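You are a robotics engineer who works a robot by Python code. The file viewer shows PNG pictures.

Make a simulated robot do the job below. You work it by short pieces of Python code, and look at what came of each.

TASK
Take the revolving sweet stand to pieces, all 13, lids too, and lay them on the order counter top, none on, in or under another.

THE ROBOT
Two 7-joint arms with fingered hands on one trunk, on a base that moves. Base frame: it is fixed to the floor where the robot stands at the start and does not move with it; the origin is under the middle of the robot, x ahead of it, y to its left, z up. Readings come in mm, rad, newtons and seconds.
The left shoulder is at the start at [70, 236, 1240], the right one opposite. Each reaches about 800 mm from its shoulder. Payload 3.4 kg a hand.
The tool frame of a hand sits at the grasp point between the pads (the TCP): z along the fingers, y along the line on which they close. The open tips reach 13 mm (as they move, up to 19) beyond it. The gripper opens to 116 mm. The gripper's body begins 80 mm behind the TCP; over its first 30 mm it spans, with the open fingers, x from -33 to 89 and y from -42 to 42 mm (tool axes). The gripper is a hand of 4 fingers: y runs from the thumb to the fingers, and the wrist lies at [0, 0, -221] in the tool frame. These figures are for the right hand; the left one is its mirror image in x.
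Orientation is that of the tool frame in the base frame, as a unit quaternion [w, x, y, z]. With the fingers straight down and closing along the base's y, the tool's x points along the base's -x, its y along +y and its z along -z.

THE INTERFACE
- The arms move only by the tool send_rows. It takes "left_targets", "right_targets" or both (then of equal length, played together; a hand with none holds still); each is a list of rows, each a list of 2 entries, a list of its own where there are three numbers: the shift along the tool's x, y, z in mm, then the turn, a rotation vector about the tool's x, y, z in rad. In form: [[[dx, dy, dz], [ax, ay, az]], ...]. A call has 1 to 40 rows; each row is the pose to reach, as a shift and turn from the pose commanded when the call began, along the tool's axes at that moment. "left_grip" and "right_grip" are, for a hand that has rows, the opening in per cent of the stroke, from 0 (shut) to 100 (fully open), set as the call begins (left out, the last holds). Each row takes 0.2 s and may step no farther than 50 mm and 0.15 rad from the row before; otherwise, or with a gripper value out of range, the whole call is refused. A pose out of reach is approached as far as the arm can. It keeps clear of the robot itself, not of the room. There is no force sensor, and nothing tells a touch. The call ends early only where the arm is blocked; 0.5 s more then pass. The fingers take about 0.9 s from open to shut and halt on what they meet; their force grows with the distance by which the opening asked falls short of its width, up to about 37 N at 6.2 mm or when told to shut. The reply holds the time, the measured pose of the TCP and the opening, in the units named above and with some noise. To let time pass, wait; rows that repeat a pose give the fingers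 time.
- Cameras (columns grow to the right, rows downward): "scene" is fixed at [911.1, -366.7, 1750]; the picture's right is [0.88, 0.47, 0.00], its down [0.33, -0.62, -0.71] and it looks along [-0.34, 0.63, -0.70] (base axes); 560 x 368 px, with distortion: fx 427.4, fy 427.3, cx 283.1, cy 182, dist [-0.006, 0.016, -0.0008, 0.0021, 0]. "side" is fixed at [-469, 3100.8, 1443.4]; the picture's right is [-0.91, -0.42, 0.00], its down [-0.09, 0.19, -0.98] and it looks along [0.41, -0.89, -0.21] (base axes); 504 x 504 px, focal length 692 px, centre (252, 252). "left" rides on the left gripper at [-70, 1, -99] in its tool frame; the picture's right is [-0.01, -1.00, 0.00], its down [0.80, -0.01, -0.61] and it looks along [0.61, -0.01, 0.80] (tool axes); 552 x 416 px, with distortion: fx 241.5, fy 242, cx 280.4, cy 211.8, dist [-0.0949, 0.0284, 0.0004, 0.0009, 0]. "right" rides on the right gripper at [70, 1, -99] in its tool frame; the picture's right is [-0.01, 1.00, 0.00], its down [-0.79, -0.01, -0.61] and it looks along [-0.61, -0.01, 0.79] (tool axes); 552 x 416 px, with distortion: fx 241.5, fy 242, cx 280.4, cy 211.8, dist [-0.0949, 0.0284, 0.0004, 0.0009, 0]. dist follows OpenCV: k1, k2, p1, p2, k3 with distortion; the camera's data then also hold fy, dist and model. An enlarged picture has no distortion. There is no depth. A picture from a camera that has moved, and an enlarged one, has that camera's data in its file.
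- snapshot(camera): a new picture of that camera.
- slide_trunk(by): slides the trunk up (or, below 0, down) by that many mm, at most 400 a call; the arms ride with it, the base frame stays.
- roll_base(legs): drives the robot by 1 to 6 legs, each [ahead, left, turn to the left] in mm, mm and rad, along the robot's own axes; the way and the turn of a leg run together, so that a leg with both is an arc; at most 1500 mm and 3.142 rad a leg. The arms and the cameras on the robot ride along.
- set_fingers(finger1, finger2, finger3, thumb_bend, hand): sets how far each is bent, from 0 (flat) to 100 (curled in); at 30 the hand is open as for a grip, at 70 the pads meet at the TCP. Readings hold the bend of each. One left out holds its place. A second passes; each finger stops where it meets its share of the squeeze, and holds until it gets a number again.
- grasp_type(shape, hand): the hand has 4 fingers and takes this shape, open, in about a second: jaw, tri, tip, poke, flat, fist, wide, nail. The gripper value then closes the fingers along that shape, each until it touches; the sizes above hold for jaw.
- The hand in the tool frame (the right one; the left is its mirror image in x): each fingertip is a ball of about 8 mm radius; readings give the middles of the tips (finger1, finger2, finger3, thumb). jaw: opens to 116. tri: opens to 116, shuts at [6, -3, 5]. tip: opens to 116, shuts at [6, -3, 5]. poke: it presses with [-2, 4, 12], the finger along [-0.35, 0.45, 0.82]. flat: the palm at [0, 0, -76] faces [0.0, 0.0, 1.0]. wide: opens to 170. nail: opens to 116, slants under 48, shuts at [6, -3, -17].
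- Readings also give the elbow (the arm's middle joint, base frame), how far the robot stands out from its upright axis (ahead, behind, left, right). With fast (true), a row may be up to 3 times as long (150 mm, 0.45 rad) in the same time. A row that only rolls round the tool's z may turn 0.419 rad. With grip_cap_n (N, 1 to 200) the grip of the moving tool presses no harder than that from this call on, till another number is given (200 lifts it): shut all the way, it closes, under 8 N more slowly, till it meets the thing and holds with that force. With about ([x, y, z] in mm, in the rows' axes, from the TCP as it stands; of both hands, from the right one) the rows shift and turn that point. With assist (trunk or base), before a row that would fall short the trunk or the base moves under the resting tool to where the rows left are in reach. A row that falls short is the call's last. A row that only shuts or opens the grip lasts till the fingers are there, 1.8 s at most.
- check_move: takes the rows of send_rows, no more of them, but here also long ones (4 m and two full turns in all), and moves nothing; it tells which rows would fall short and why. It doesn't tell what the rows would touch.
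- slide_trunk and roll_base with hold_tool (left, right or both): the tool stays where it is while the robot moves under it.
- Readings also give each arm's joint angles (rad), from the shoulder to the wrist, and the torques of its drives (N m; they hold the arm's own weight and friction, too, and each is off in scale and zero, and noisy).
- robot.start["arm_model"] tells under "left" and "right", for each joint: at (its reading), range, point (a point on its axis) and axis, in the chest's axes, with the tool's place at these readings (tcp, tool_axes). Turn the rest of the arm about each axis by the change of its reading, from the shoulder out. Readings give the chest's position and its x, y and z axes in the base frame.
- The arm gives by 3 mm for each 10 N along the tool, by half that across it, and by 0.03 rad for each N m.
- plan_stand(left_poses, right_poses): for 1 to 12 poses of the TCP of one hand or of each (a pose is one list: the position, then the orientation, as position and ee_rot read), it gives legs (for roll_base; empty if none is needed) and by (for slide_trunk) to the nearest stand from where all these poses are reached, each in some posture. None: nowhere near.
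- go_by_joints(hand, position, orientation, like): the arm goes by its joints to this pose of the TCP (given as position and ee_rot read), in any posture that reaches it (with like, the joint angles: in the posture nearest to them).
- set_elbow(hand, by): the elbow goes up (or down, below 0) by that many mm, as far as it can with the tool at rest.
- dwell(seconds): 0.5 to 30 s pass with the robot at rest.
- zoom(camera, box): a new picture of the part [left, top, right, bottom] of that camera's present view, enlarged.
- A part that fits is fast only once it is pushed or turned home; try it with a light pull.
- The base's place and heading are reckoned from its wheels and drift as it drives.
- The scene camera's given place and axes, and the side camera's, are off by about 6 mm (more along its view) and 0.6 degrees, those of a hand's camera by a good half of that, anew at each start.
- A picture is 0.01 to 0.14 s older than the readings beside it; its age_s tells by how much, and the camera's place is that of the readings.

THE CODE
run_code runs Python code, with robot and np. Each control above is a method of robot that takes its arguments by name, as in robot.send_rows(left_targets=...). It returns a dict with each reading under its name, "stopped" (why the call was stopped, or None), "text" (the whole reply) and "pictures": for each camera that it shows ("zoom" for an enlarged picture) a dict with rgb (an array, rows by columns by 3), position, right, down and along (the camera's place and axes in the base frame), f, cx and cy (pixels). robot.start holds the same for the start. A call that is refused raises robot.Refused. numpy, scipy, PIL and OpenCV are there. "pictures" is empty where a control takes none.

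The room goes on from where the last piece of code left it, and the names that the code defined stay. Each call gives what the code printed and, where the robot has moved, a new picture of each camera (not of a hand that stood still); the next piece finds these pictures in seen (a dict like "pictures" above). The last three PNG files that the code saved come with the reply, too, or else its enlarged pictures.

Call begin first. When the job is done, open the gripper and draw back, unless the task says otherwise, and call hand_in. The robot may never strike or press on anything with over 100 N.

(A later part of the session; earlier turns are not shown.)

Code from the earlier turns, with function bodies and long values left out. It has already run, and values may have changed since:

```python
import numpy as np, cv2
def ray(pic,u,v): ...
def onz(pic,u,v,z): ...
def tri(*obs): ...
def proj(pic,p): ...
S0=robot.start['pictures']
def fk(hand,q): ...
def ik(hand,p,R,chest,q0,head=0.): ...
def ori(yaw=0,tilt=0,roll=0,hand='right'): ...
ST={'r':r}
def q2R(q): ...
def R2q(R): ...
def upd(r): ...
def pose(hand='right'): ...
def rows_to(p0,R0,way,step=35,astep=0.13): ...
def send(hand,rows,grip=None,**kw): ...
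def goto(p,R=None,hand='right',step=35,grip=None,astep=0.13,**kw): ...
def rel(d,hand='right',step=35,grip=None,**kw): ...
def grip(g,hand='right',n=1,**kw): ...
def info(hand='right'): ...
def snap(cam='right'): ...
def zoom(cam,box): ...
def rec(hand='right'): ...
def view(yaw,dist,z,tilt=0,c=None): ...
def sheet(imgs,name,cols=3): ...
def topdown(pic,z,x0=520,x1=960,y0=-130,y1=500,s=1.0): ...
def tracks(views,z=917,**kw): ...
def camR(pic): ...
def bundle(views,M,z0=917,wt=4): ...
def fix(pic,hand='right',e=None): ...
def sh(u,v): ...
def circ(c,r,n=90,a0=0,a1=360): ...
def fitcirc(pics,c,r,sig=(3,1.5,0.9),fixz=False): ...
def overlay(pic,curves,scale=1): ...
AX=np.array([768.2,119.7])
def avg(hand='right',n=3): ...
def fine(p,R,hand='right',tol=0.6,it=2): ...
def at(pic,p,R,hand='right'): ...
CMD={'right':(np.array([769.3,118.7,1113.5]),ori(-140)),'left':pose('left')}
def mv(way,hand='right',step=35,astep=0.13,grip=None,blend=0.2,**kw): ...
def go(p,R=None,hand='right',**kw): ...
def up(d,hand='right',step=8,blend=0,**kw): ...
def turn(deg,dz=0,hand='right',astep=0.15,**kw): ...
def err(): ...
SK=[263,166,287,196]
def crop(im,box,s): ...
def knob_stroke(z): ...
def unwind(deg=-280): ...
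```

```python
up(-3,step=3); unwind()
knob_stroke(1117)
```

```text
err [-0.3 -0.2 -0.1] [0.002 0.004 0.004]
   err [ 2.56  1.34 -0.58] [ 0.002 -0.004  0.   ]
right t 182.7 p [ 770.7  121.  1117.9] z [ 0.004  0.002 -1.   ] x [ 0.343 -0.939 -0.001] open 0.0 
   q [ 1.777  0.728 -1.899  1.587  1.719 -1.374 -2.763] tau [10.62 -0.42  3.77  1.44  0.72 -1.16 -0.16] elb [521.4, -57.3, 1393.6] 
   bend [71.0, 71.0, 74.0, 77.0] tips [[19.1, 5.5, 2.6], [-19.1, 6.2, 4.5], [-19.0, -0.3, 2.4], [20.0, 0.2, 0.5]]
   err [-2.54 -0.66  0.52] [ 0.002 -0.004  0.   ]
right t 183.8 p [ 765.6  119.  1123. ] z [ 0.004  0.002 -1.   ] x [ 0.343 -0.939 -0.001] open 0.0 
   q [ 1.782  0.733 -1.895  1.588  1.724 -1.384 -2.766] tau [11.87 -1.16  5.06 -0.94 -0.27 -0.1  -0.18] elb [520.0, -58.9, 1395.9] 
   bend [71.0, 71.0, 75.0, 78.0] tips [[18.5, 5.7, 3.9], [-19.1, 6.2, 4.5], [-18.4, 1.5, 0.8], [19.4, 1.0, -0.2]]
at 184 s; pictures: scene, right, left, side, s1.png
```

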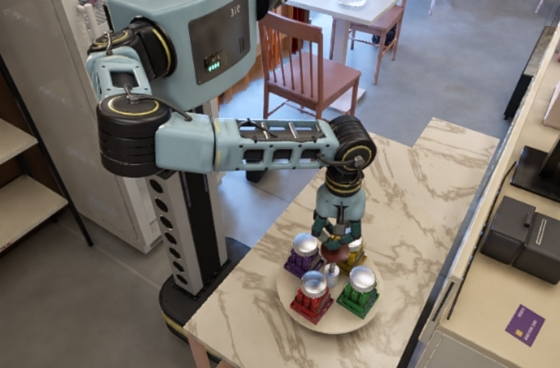

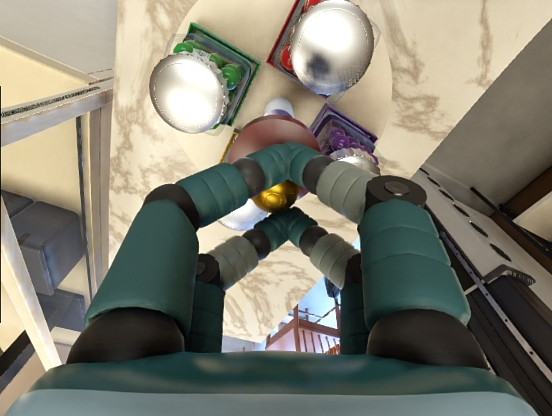

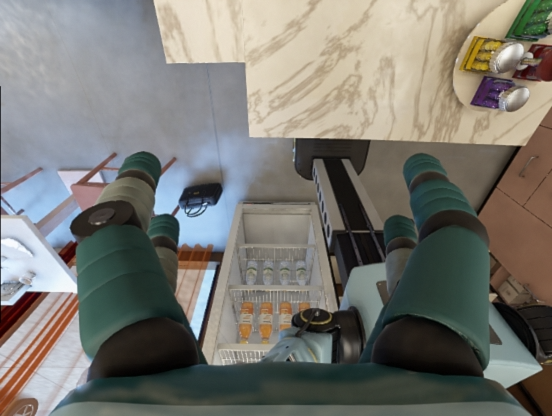

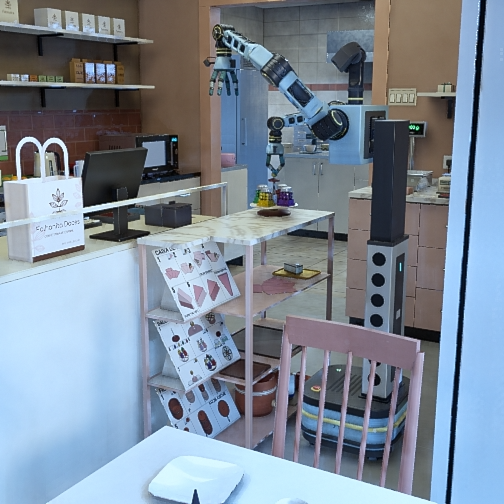

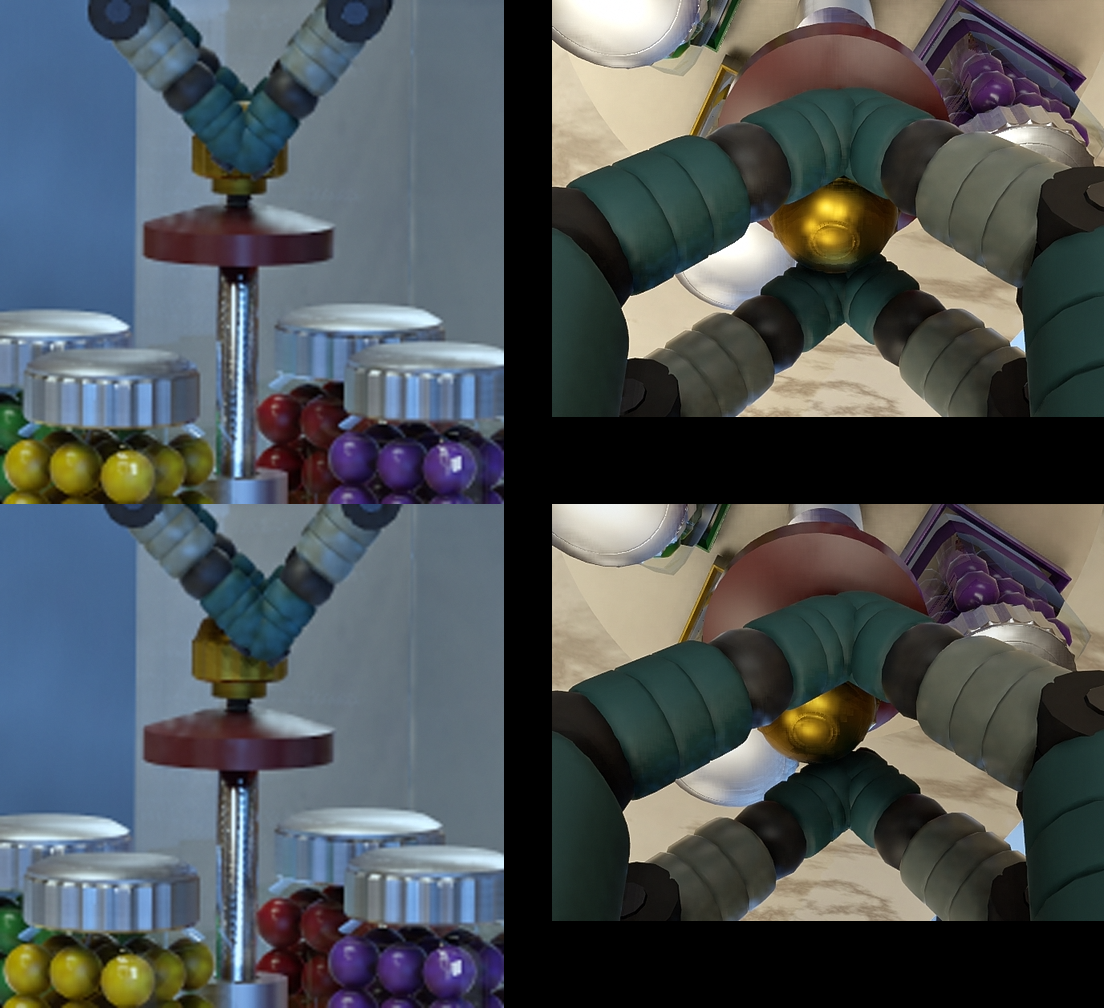

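```python
unwind()
knob_stroke(1115)
```

```text
err [0.1 0.5 1. ] [0.002 0.002 0.004]
   err [-0.42  0.2  -0.7 ] [ 0.    -0.003  0.002]
right t 200.2 p [ 767.8  120.  1116. ] z [ 0.003  0.    -1.   ] x [ 0.344 -0.939  0.   ] open 0.0 
   q [ 1.756  0.73  -1.88   1.583  1.705 -1.382 -2.765] tau [11.74 -0.61  5.22 -0.18  0.24 -0.38 -0.09] elb [520.2, -57.4, 1390.8] 
   bend [71.0, 74.0, 71.0, 73.0] tips [[18.8, 6.0, 5.4], [-18.8, 1.2, 1.6], [-19.1, -4.8, 5.2], [19.6, 0.7, 1.5]]
   err [-0.42  0.   -1.6 ] [0.004 0.002 0.002]
right t 201.1 p [ 767.8  119.8 1119.1] z [-0.002  0.004 -1.   ] x [ 0.344 -0.939 -0.004] open 0.0 
   q [ 1.758  0.73  -1.874  1.578  1.71  -1.389 -2.77 ] tau [12.84 -1.38  5.73 -0.9  -0.21 -0.1  -0.14] elb [519.4, -60.1, 1392.3] 
   bend [71.0, 74.0, 71.0, 74.0] tips [[18.8, 6.0, 5.4], [-18.8, 1.2, 1.6], [-19.1, -4.8, 5.2], [19.6, 0.7, 1.5]]
at 201 s; pictures: scene, right, side, s1.png
```

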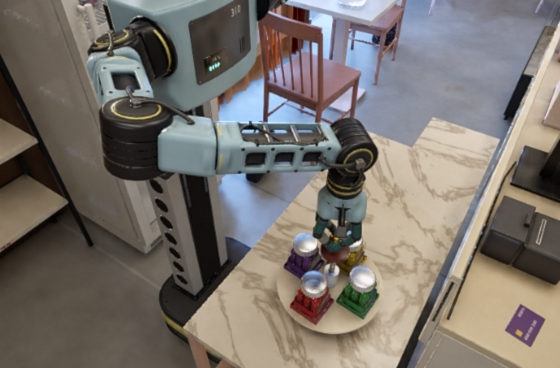

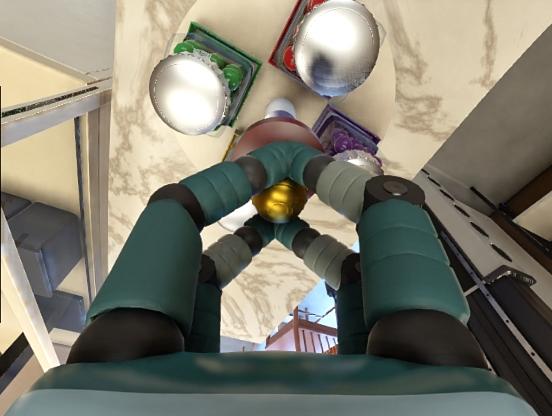

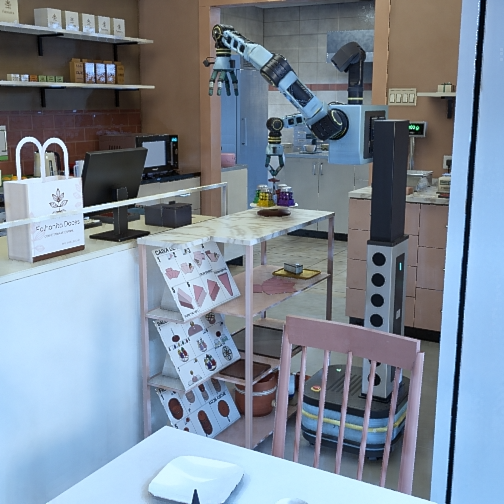

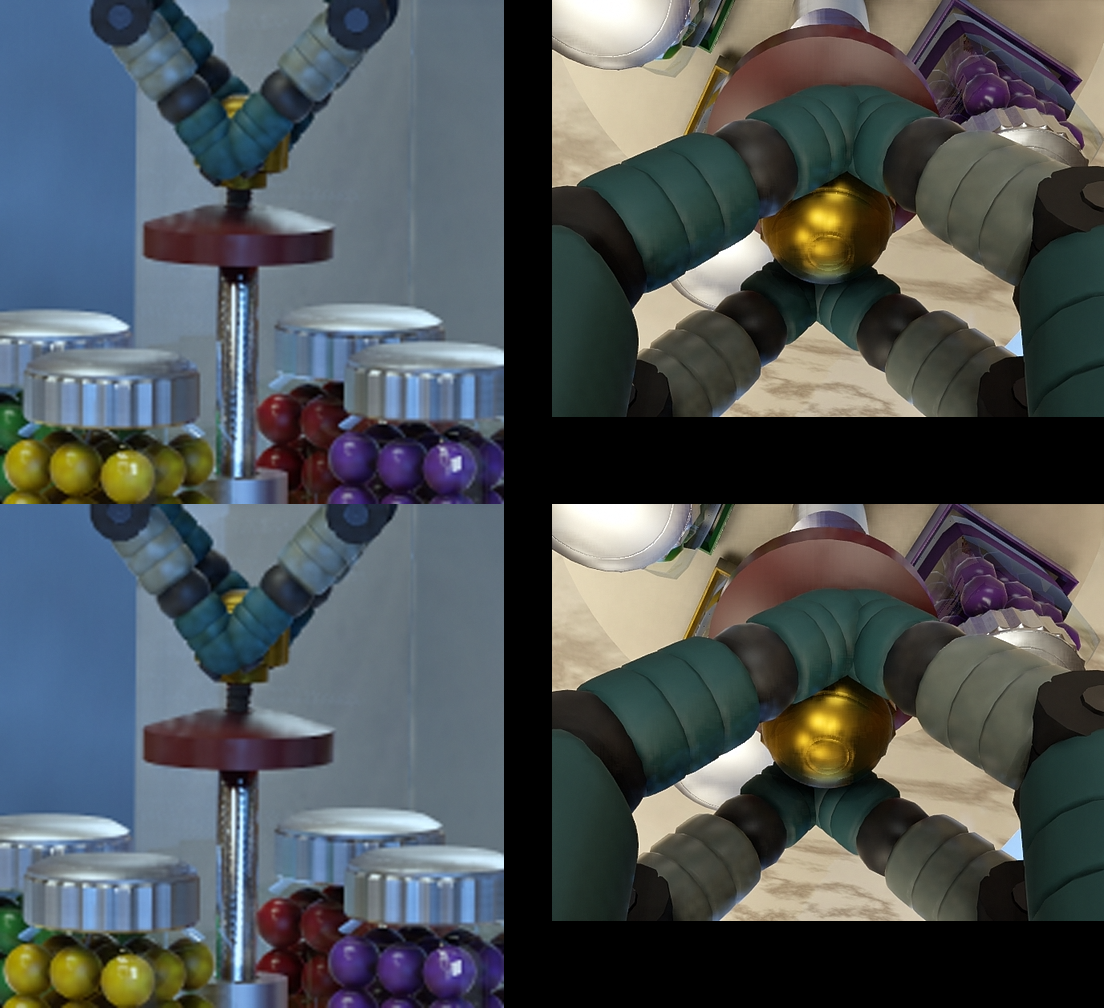

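```python
up(12,step=2); err()
a=zoom('side',SK)
up(25,step=5); err(); info()
a1=zoom('side',[263,160,287,190]); b1=zoom('right',[170,110,390,276])
sheet([a['rgb'],a1['rgb'],b1['rgb']],'s1.png',3)
ch=ST['r']['chest position']; q0=np.array(ST['r']['right_joint angles']); print(ch)
for p in [(675,470,935),(635,-10,935)]:
    q,e=ik('right',p,ori(30),ch,q0*np.r_[np.ones(6),0.3],head=-0.092); print(p,q,e)
for chh in [(305,480,1360),(305,480,1280)]:
  for p in [(640,285,935),(880,280,935),(890,370,975),(810,375,935),(835,108,1055),(756,53,1055)]:
    q,e=ik('right',p,ori(0),chh,q0*np.r_[np.ones(6),0.3],head=-0.092); print(chh,p,q,round(e,1))
```

```text
err [ 0.58 -0.8  -1.2 ] [0.001 0.002 0.002]
   err [ 0.38  0.5  -0.8 ] [0.003 0.001 0.002]
right t 204.2 p [ 768.6  120.3 1156.9] z [-0.     0.003 -1.   ] x [ 0.344 -0.939 -0.003] open 0.0 
   q [ 1.82   0.735 -1.852  1.58   1.754 -1.456 -2.775] tau [12.92 -1.74  5.89 -0.89 -0.02  0.   -0.15] elb [516.6, -54.5, 1409.0] 
   bend [71.0, 74.0, 71.0, 75.0] tips [[18.8, 6.0, 5.4], [-18.8, 1.2, 1.6], [-19.1, -4.8, 5.2], [19.6, 0.7, 1.5]]
[273.4, 365.1, 1362.5]
(675, 470, 935) [ 1.283 -0.333 -1.996  0.957  1.53  -1.151 -0.83 ] 0.0038226418874981313
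(635, -10, 935) [ 1.513  1.17  -2.176  1.817  1.359 -0.945 -1.464] 0.001957017907361726
(305, 480, 1360) (640, 285, 935) [ 1.393  0.793 -2.07   2.014  1.15  -1.08  -0.303] 0.0
(305, 480, 1360) (880, 280, 935) [ 1.292  0.128 -1.887  0.575  1.715 -1.151 -1.202] 0.0
(305, 480, 1360) (890, 370, 975) [ 1.305 -0.195 -1.863  0.245  1.741 -1.263 -1.211] 0.1
(305, 480, 1360) (810, 375, 935) [ 1.363  0.189 -1.96   1.103  1.576 -1.101 -0.709] 0.0
(305, 480, 1360) (835, 108, 1055) [ 1.604  0.774 -1.914  1.197  1.715 -1.285 -1.265] 0.0
(305, 480, 1360) (756, 53, 1055) [ 1.685  1.119 -1.982  1.543  1.632 -1.268 -1.259] 0.0
(305, 480, 1280) (640, 285, 935) [ 1.587  0.879 -2.025  2.179  1.318 -1.207 -0.318] 0.0
(305, 480, 1280) (880, 280, 935) [ 1.476  0.278 -1.881  0.885  1.717 -1.256 -1.066] 0.0
(305, 480, 1280) (890, 370, 975) [ 1.513  0.021 -1.847  0.69   1.751 -1.353 -1.006] 0.0
(305, 480, 1280) (810, 375, 935) [ 1.526  0.274 -1.913  1.289  1.631 -1.22  -0.651] 0.0
(305, 480, 1280) (835, 108, 1055) [ 1.749  0.807 -1.877  1.246  1.745 -1.447 -1.254] 0.0
(305, 480, 1280) (756, 53, 1055) [ 1.826  1.157 -1.911  1.585  1.672 -1.467 -1.258] 0.0
at 204 s; pictures: scene, right, side, s1.png
```

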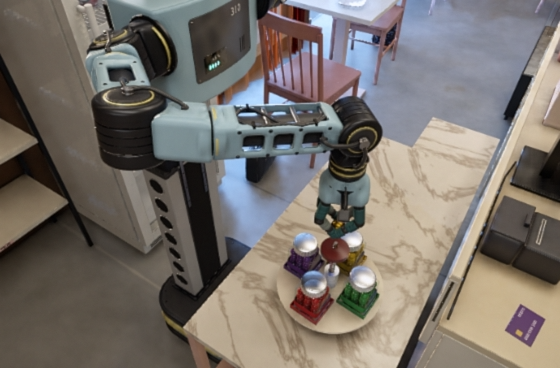

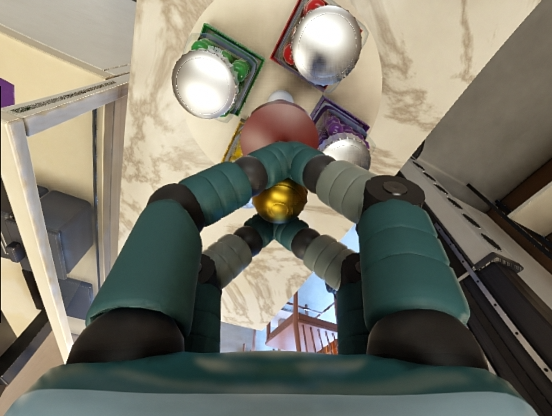

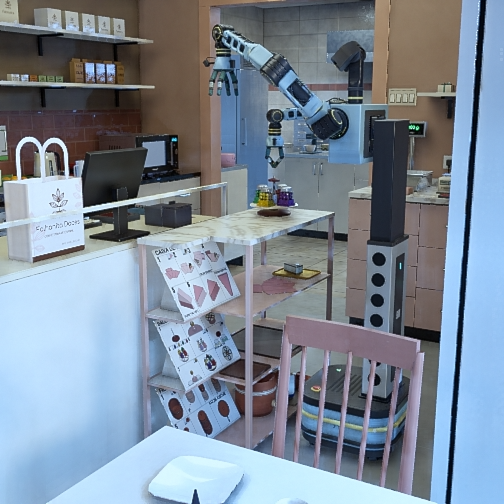

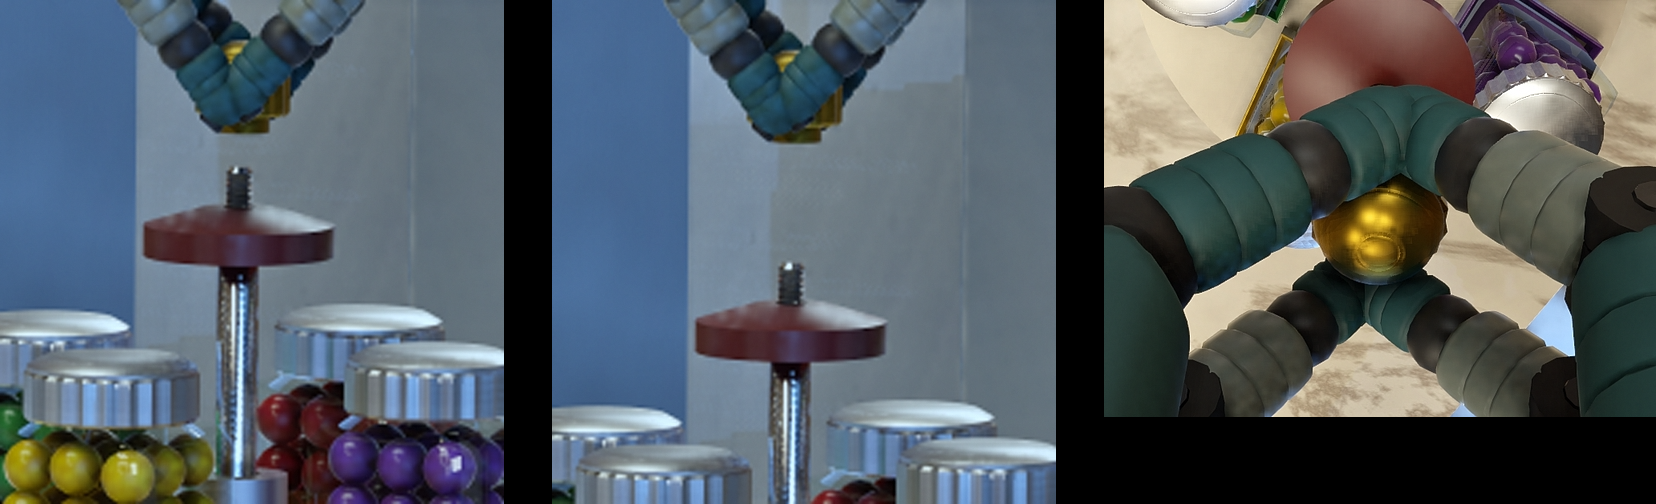

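```python
def szoom(p,half=60,cam='side'):
    uv=proj(S0[cam],p); dep=(np.array(p)-S0[cam]['position'])@S0[cam]['along']; h=half*S0[cam]['f']/dep
    H,W=S0[cam]['rgb'].shape[:2]
    return zoom(cam,[max(0,uv[0]-h),max(0,uv[1]-h),min(W,uv[0]+h),min(H,uv[1]+h)])
mv([([730,300,1160],ori(70)),([700,400,1020],ori(35)),([675,470,975],ori(25))],step=18,astep=0.1); err()
go([675,470,942],ori(25),step=8); err(); info()
a=szoom([675,470,950]); b1=zoom('right',[170,110,390,276])
sheet([a['rgb'],b1['rgb']],'s1.png',2)
```

```text
err [ 0.2  1.  -1.6] [ 0.    -0.002 -0.001]
   err [ 1.3  1.4 -1.1] [ 0.    -0.    -0.001]
right t 212.1 p [676.3 471.4 940.9] z [ 0.  0. -1.] x [-0.907 -0.422 -0.   ] open 0.0 
   q [ 1.323 -0.316 -2.004  1.009  1.548 -1.147 -0.717] tau [11.   -3.08  4.36  0.11 -0.02  0.08 -0.16] elb [563.7, 209.5, 1287.0] 
   bend [71.0, 74.0, 71.0, 75.0] tips [[18.8, 6.0, 5.4], [-19.8, -0.1, 2.5], [-19.1, -4.8, 5.2], [19.6, 0.7, 1.5]]
at 212 s; pictures: scene, right, side, s1.png
```

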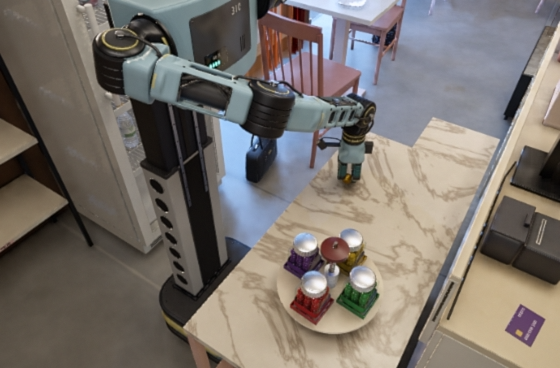

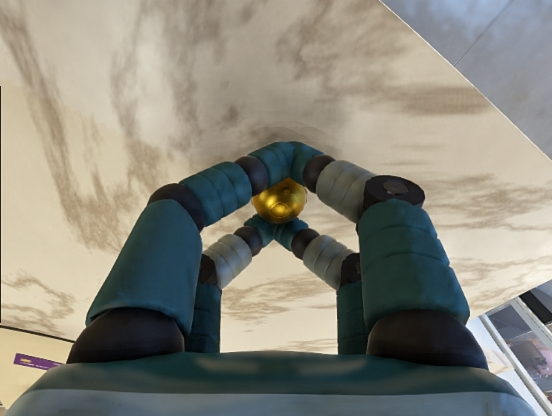

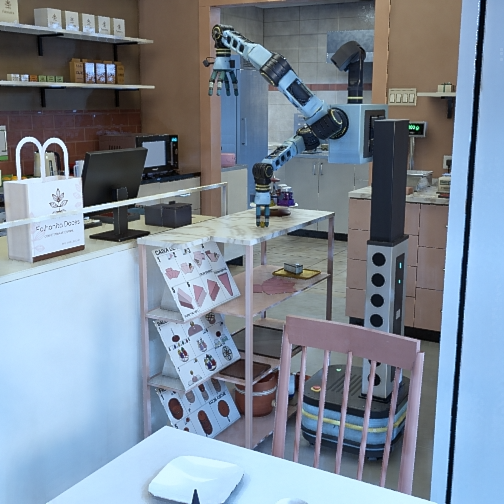

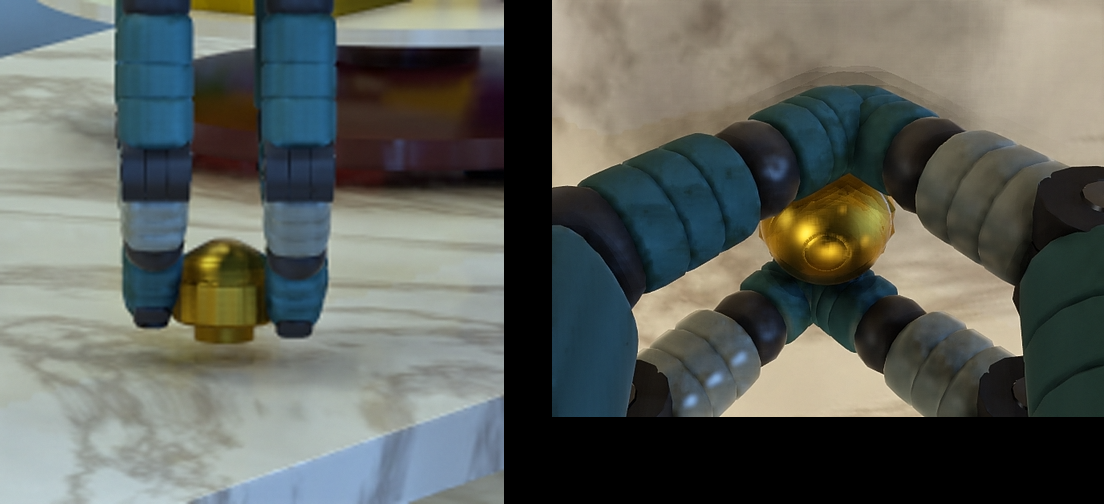

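```python
def shift(a,b,box):
    t=cv2.cvtColor(a['rgb'],cv2.COLOR_RGB2GRAY)[box[1]:box[3],box[0]:box[2]]
    m=cv2.matchTemplate(cv2.cvtColor(b['rgb'],cv2.COLOR_RGB2GRAY),t,cv2.TM_CCOEFF_NORMED)
    _,mx,_,l=cv2.minMaxLoc(m); return l[0]-box[0],l[1]-box[1],round(mx,2)
prev=a
for k in range(7):
    up(-2,step=2); n=szoom([675,470,950]); s=shift(a,n,(190,245,255,322)); s2=shift(a,n,(265,150,330,260))
    print(CMD['right'][0][2].round(1),pose()[0][2],ST['r']['right_joint torques'][:4],s,s2)
    if k>1 and s[1]-last<3: break
    last=s[1]
sheet([a['rgb'],n['rgb']],'s1.png',2)
```

```text
939.8 939.3 [11.56, -2.7, 4.32, 0.6] (2, 8, 0.97) (2, 9, 0.98)
937.8 938.1 [10.8, -3.25, 4.08, 0.13] (0, 16, 0.98) (0, 15, 0.99)
935.8 935.9 [10.51, -3.35, 3.95, 0.25] (1, 21, 0.95) (1, 22, 0.98)
933.8 935.6 [9.03, -3.21, 3.35, 0.5] (1, 21, 0.95) (1, 23, 0.98)
at 214 s; pictures: scene, right, side, s1.png
```

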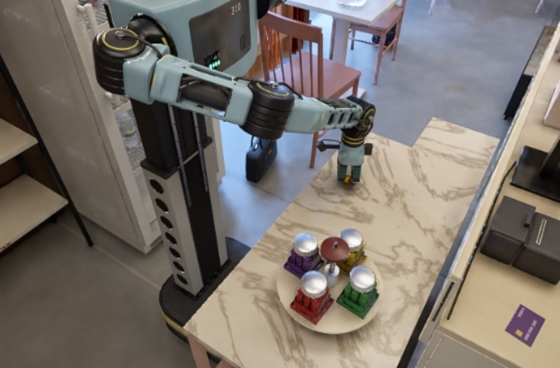

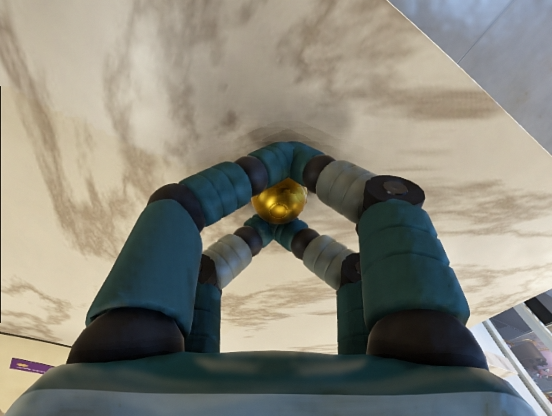

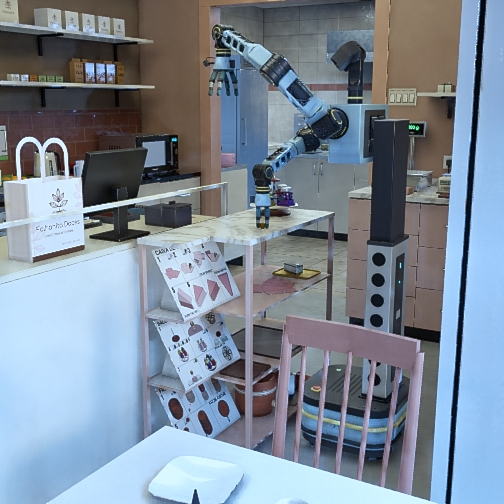

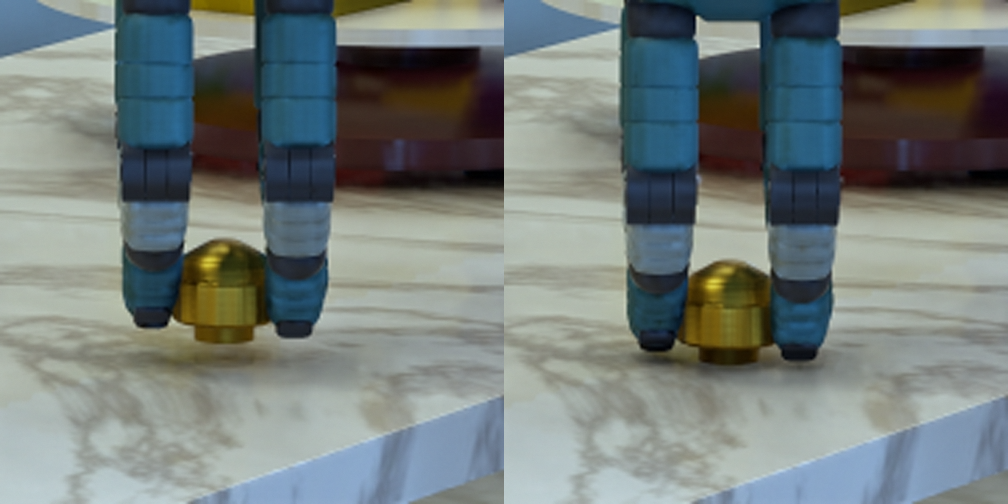

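```python
up(1.5,step=2)
for g in (6,13,20,28): grip(g,n=1)
a=szoom([675,470,950])
up(45,step=8); up(60,step=25)
b=szoom([675,470,950])
sheet([a['rgb'],b['rgb']],'s1.png',2); info()
```

```text
right t 220.6 p [ 677.3  470.  1039. ] z [ 0.002  0.    -1.   ] x [-0.907 -0.422 -0.002] open 31.9 
   q [ 1.51  -0.218 -1.834  1.234  1.592 -1.311 -0.641] tau [11.18 -1.74  5.08 -0.08  0.02 -0.06 -0.17] elb [583.9, 185.9, 1337.5] 
   bend [59.0, 59.0, 59.0, 59.0] tips [[19.4, 24.4, 4.7], [-19.6, 24.1, 5.2], [-19.0, -23.2, 4.7], [18.5, -24.6, 4.9]]
at 221 s; pictures: scene, right, side, s1.png
```

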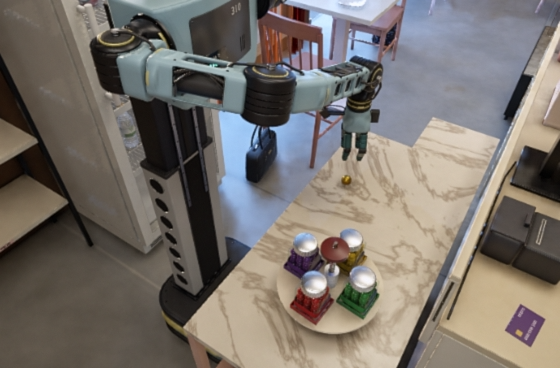

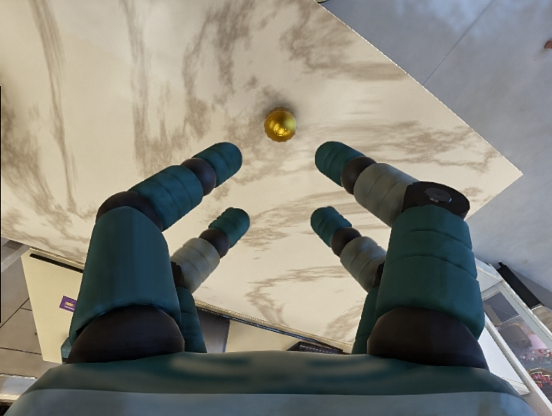

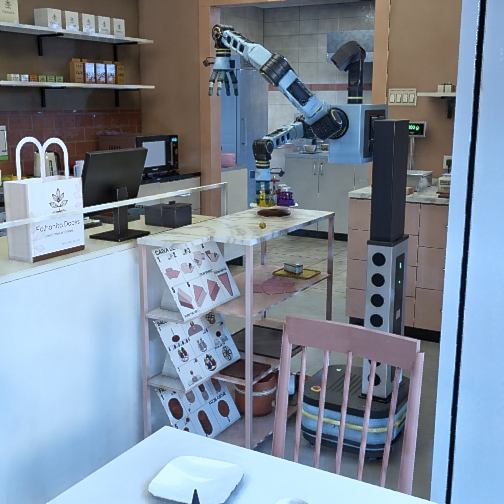

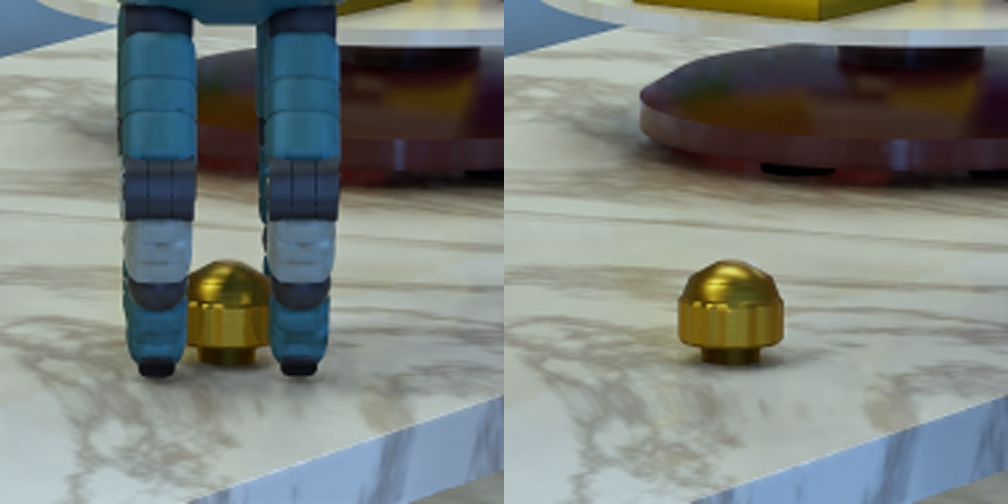

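```python
ZT=922.5
mv([([690,400,1160],ori(0)),([*AX,1160],ori(-65))],grip=60); err()
go([*AX,1120],step=15); err()
go([*AX,1096.5],step=8); err(); info()
a=zoom('side',[260,168,290,198]); b1=zoom('right',[170,110,390,276])
p,R=CMD['right']
tips=[p+R@np.array(t) for t in ST['r']['right_fingertips']]
sheet([a['rgb'],overlay(at(b1,p,R),[circ([*AX,1092.8],28,60),np.array(tips)])],'s1.png',2)
```

```text
err [-0.1 -0.2 -1.2] [-0.005 -0.004 -0.002]
   err [-1.1 -0.4 -0.2] [-0.003 -0.002 -0.001]
   err [ 0.  -1.2  0.1] [-0.003 -0.002 -0.001]
right t 226.7 p [ 768.2  118.5 1096.6] z [ 0.002 -0.004 -1.   ] x [-0.421  0.907 -0.004] open 70.1 
   q [ 1.682  0.733 -1.85   1.576  1.649 -1.363  0.298] tau [12.08 -1.18  5.48  0.07 -0.11  0.15 -0.08] elb [522.8, -56.3, 1377.5] 
   bend [46.0, 46.0, 46.0, 46.0] tips [[19.2, 42.8, 4.8], [-18.9, 41.7, 5.4], [-18.9, -42.0, 4.9], [18.7, -43.0, 5.7]]
at 227 s; pictures: scene, right, side, s1.png
```

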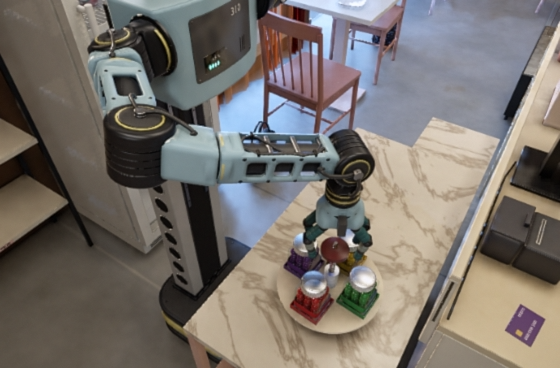

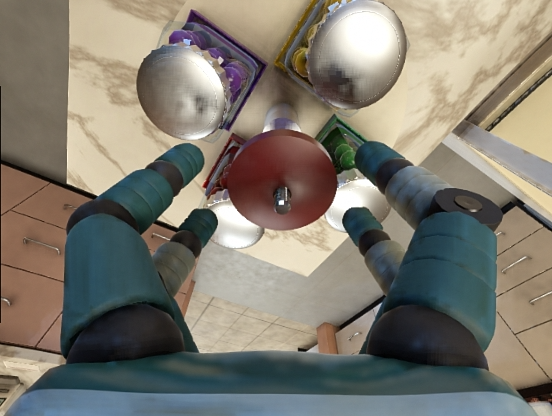

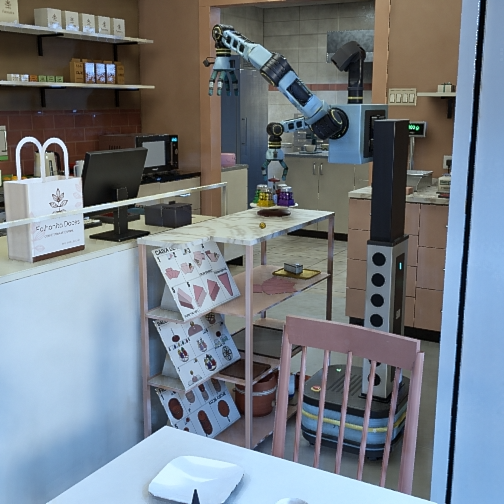

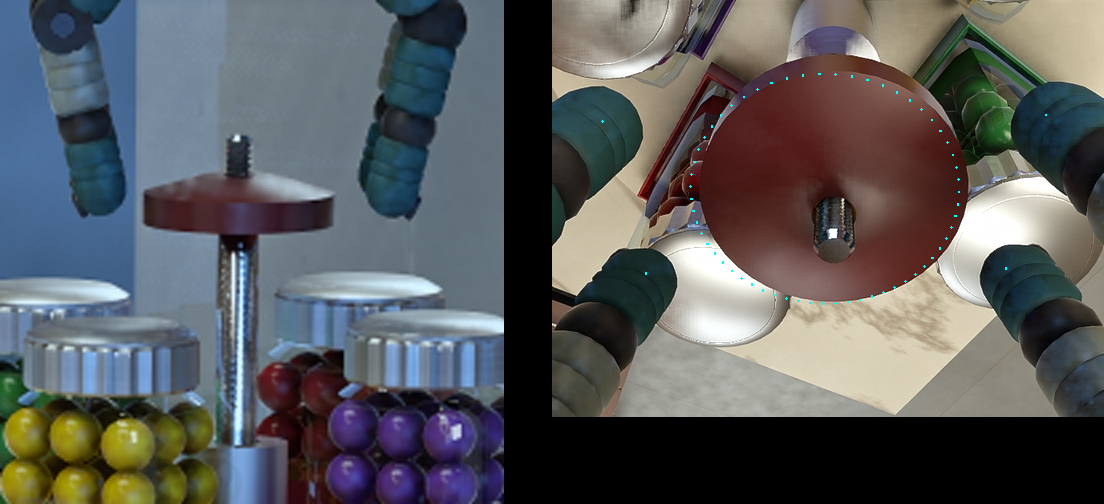

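```python
p,R=CMD['right']
go(p+R[:,1]*1.2+np.array([0,0,-3.5]),blend=0); err()
grip(48,n=2)
a=zoom('side',[260,168,290,198])
grip(0,n=4,grip_cap_n=12); info()
a1=zoom('side',[260,168,290,198]); b1=zoom('right',[170,110,390,276])
sheet([a['rgb'],a1['rgb'],b1['rgb']],'s1.png',3)
```

```text
err [-0.288 -0.167 -1.82 ] [-0.003 -0.002 -0.001]
right t 230.7 p [ 768.9  119.6 1091.1] z [ 0.002 -0.004 -1.   ] x [-0.421  0.907 -0.004] open 37.9 
   q [ 1.674  0.726 -1.852  1.567  1.644 -1.356  0.297] tau [12.75 -1.17  5.78 -0.28 -0.01  0.06 -0.12] elb [523.5, -56.8, 1377.5] 
   bend [59.0, 57.0, 60.0, 57.0] tips [[19.4, 23.8, 3.7], [-19.2, 27.0, 3.5], [-18.9, -23.2, 2.7], [19.1, -25.8, 3.0]]
at 231 s; pictures: scene, right, side, s1.png
```

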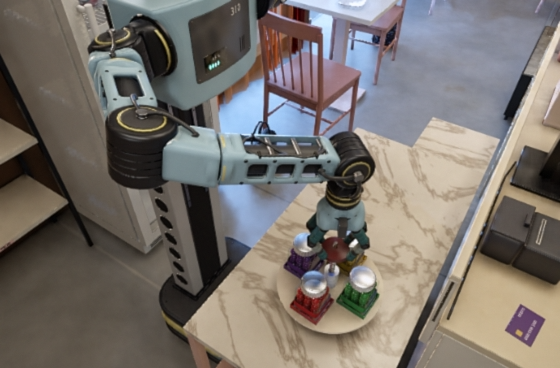

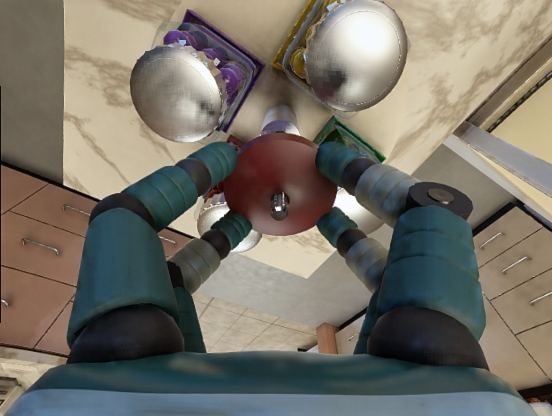

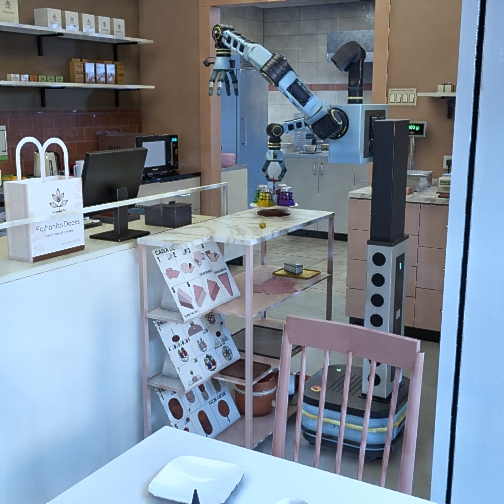

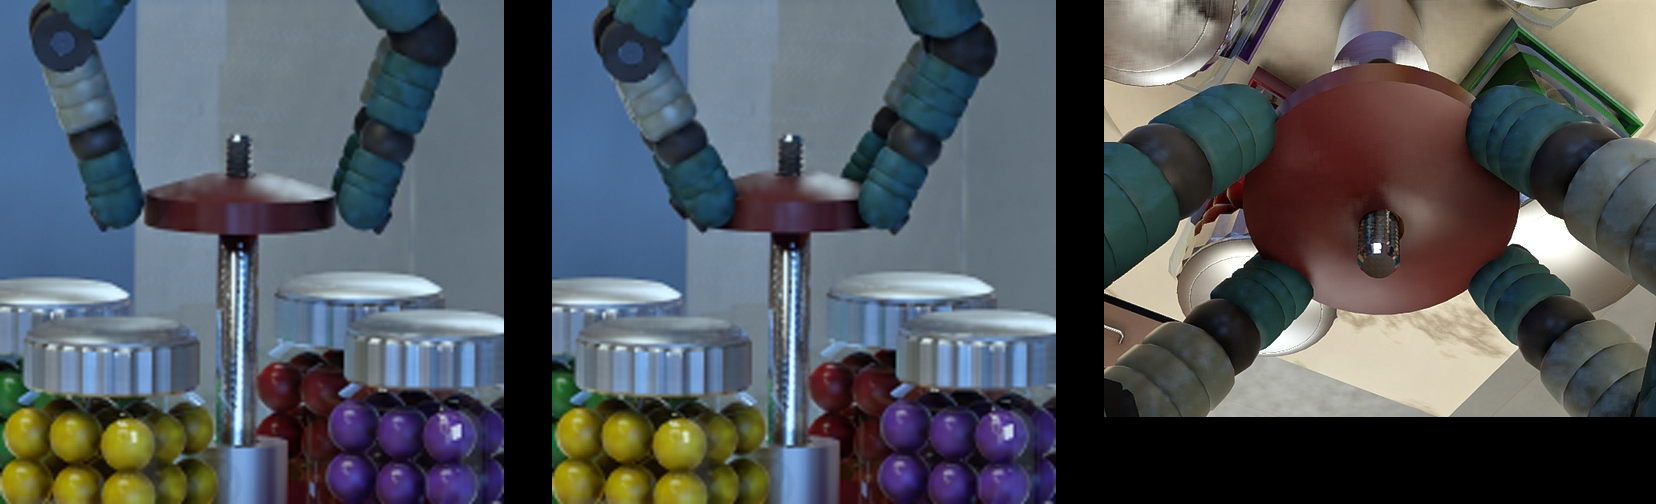

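```python
up(5,step=1.5); err()
a=zoom('side',[260,168,290,198])
if abs(ST['err'][0][2])<3.5:
    up(35,step=3); err()
a1=zoom('side',[260,162,290,192]); b1=zoom('right',[170,110,390,276]); info()
sheet([a['rgb'],a1['rgb'],b1['rgb']],'s1.png',3)
```

```text
err [-1.088  0.233 -0.22 ] [-0.001 -0.003 -0.001]
   err [ 0.312 -0.067  1.08 ] [-0.001 -0.003 -0.001]
right t 235.0 p [ 769.6  119.9 1134.1] z [ 0.003 -0.002 -1.   ] x [-0.421  0.907 -0.003] open 37.1 
   q [ 1.747  0.738 -1.822  1.583  1.695 -1.435  0.293] tau [13.03 -0.82  5.91 -0.53 -0.08  0.1  -0.09] elb [517.3, -61.5, 1390.7] 
   bend [60.0, 57.0, 60.0, 57.0] tips [[19.0, 22.6, 3.7], [-19.2, 27.0, 3.5], [-18.6, -22.1, 4.0], [19.1, -25.8, 3.0]]
at 235 s; pictures: scene, right, side, s1.png
```

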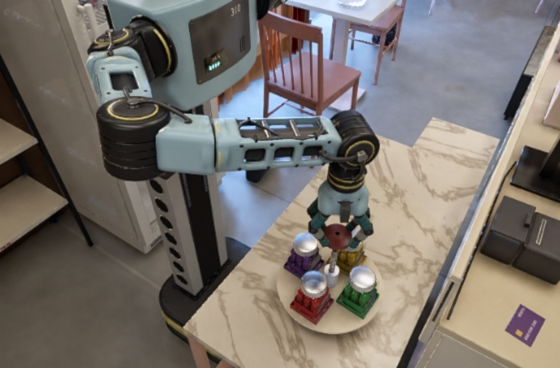

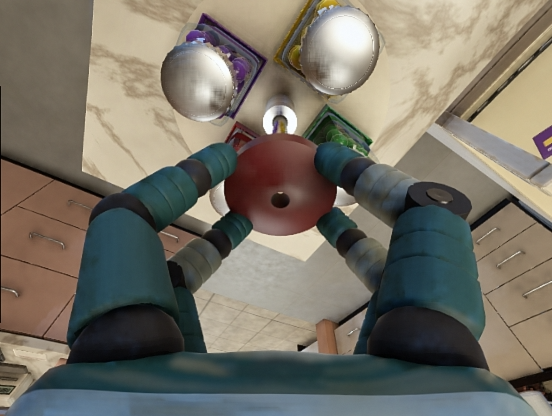

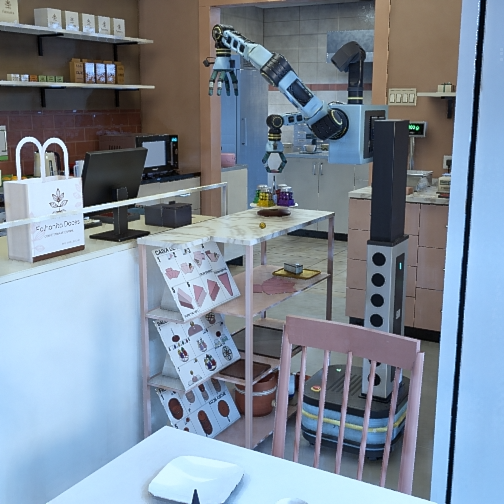

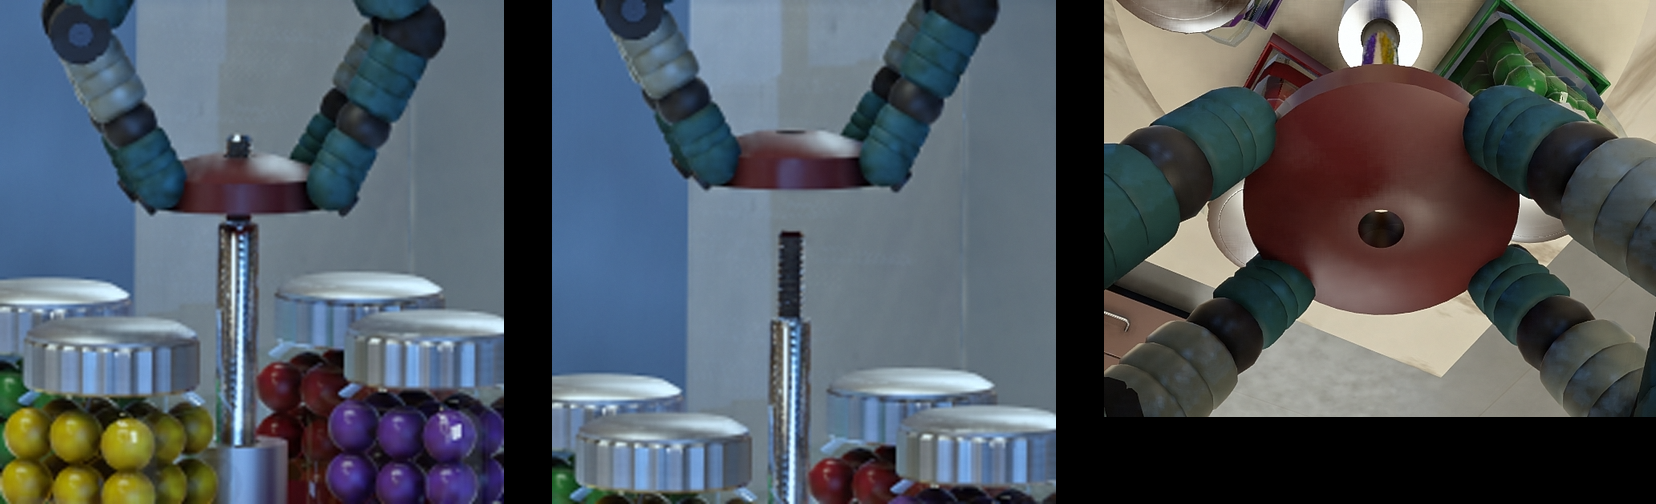

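```python
def setdown(zexp,lo=5,hand='right',start=7,drop=1.6):
    p,R=CMD[hand]
    go([p[0],p[1],zexp+start+2],hand=hand,step=8,blend=0)
    T=[]
    while CMD[hand][0][2]>zexp-lo:
        up(-1.5,hand=hand,step=2); t=ST['r'][hand+'_joint torques']; e=ST['err'][0][2]
        # vertical force from all joints
        q=np.array(ST['r'][hand+'_joint angles']); J=np.array([(fk(hand,q+np.eye(7)[i]*1e-4)[0]-fk(hand,q)[0])/1e-4/1000 for i in range(7)])
        F=np.linalg.lstsq(J[:4],np.array(t[:4]),rcond=None)[0][2]
        print('  z',CMD[hand][0][2].round(1),'e',round(e,1),'F',round(F,1),t[:4])
        T.append(F)
        if len(T)>3 and F<np.median(T[:-1])-drop*2.2 and e>0.3: print('  touch'); return True
    return False
mv([([700,40,1135],ori(-10)),([635,-10,1120],ori(40))],step=22,astep=0.12); err()
go([635,-10,965],step=20); err()
a=snap()
setdown(932); info()
b=szoom([635,-10,945]); c=szoom([635,-10,945],cam='scene')
sheet([a['rgb'],b['rgb'],c['rgb']],'s1.png',3)
```

```text
err [-1.   0.2 -0.2] [0.002 0.005 0.002]
   err [1.  0.5 0.7] [-0.    -0.001 -0.   ]
  z 939.5 e 0.1 F 26.6 [8.21, 0.67, 4.41, 1.27]
  z 938.0 e -1.2 F 23.2 [8.38, -0.01, 4.97, 0.86]
  z 936.5 e -0.8 F 24.6 [8.6, -0.05, 4.73, 1.19]
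  z 935.0 e -0.8 F 26.1 [8.95, 0.18, 4.75, 1.16]
  z 933.5 e 0.0 F 26.2 [8.09, 0.54, 4.44, 1.36]
  z 932.0 e 1.3 F 17.4 [6.58, -0.38, 3.17, 0.95]
  touch
right t 247.8 p [635.4  -9.5 933.3] z [ 0.002  0.001 -1.   ] x [-0.766 -0.643 -0.002] open 37.4 
   q [ 1.459  1.196 -2.1    1.829  1.335 -0.972 -1.642] tau [ 6.58 -0.38  3.17  0.95  0.13  0.   -0.13] elb [414.8, -129.5, 1331.4] 
   bend [60.0, 57.0, 60.0, 57.0] tips [[19.0, 22.6, 3.7], [-19.2, 27.0, 3.5], [-18.6, -22.1, 4.0], [19.1, -25.8, 3.0]]
at 248 s; pictures: scene, right, side, s1.png
```

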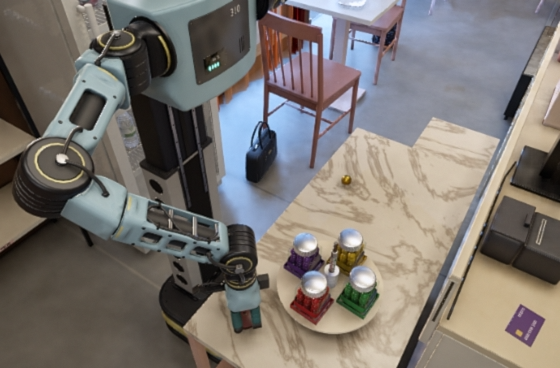

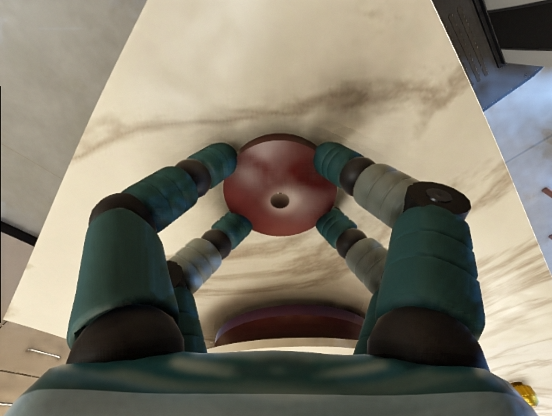

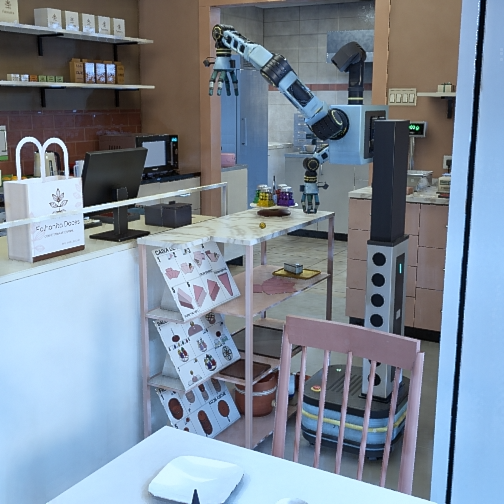

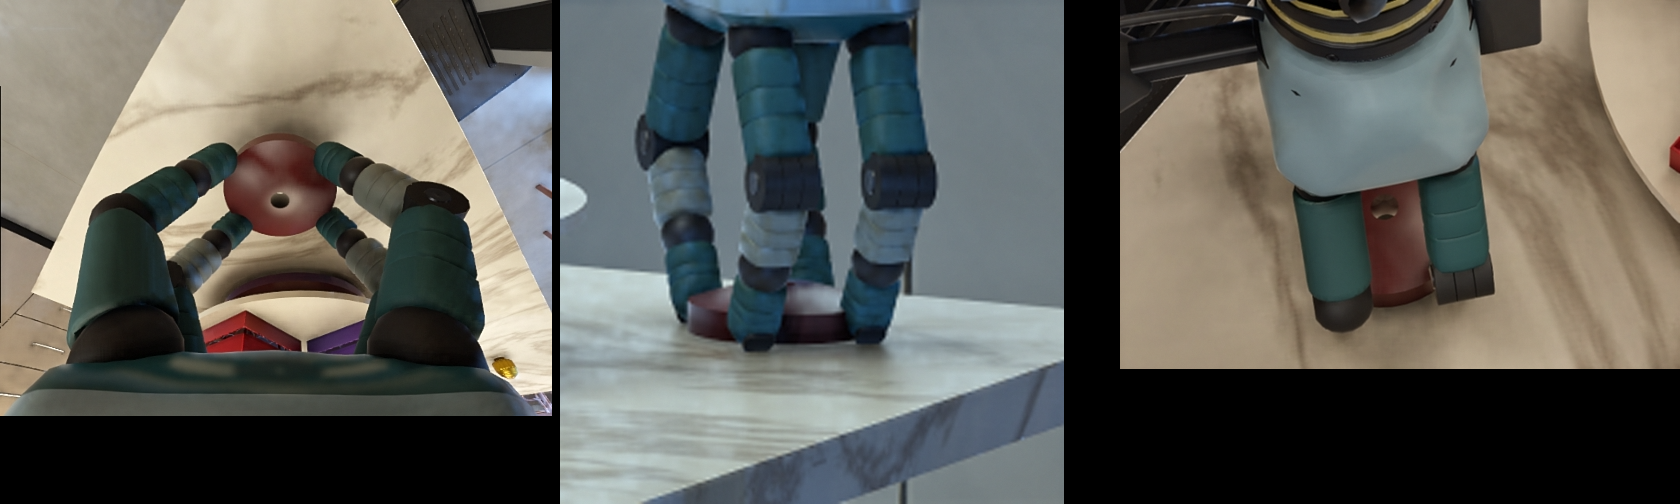

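```python
up(1.8,step=2)
for g in (38,46,56): grip(g,n=1)
up(40,step=8); up(180,step=35)
b=szoom([635,-10,945])
go([690,150,1200],ori(-5)); err()
pre=snap(); prepose=CMD['right']
def roll(legs):
    r=upd(robot.roll_base(legs=legs)); upd(robot.dwell(seconds=0.5))
    for h in ('left','right'): CMD[h]=pose(h)
    print(ST['r']['robot x, y, heading'],ST['r']['chest position'])
roll([[0,115,0],[25,0,0]])
upd(robot.slide_trunk(by=-50))
for h in ('left','right'): CMD[h]=pose(h)
sheet([b['rgb'],pre['rgb']],'s1.png',2)
```

```text
err [-0.8  0.9 -0.4] [-0.    -0.002  0.003]
[306.5, 479.3, -0.092] [309.1, 476.9, 1358.9]
at 261 s; pictures: scene, right, left, side, s1.png
```

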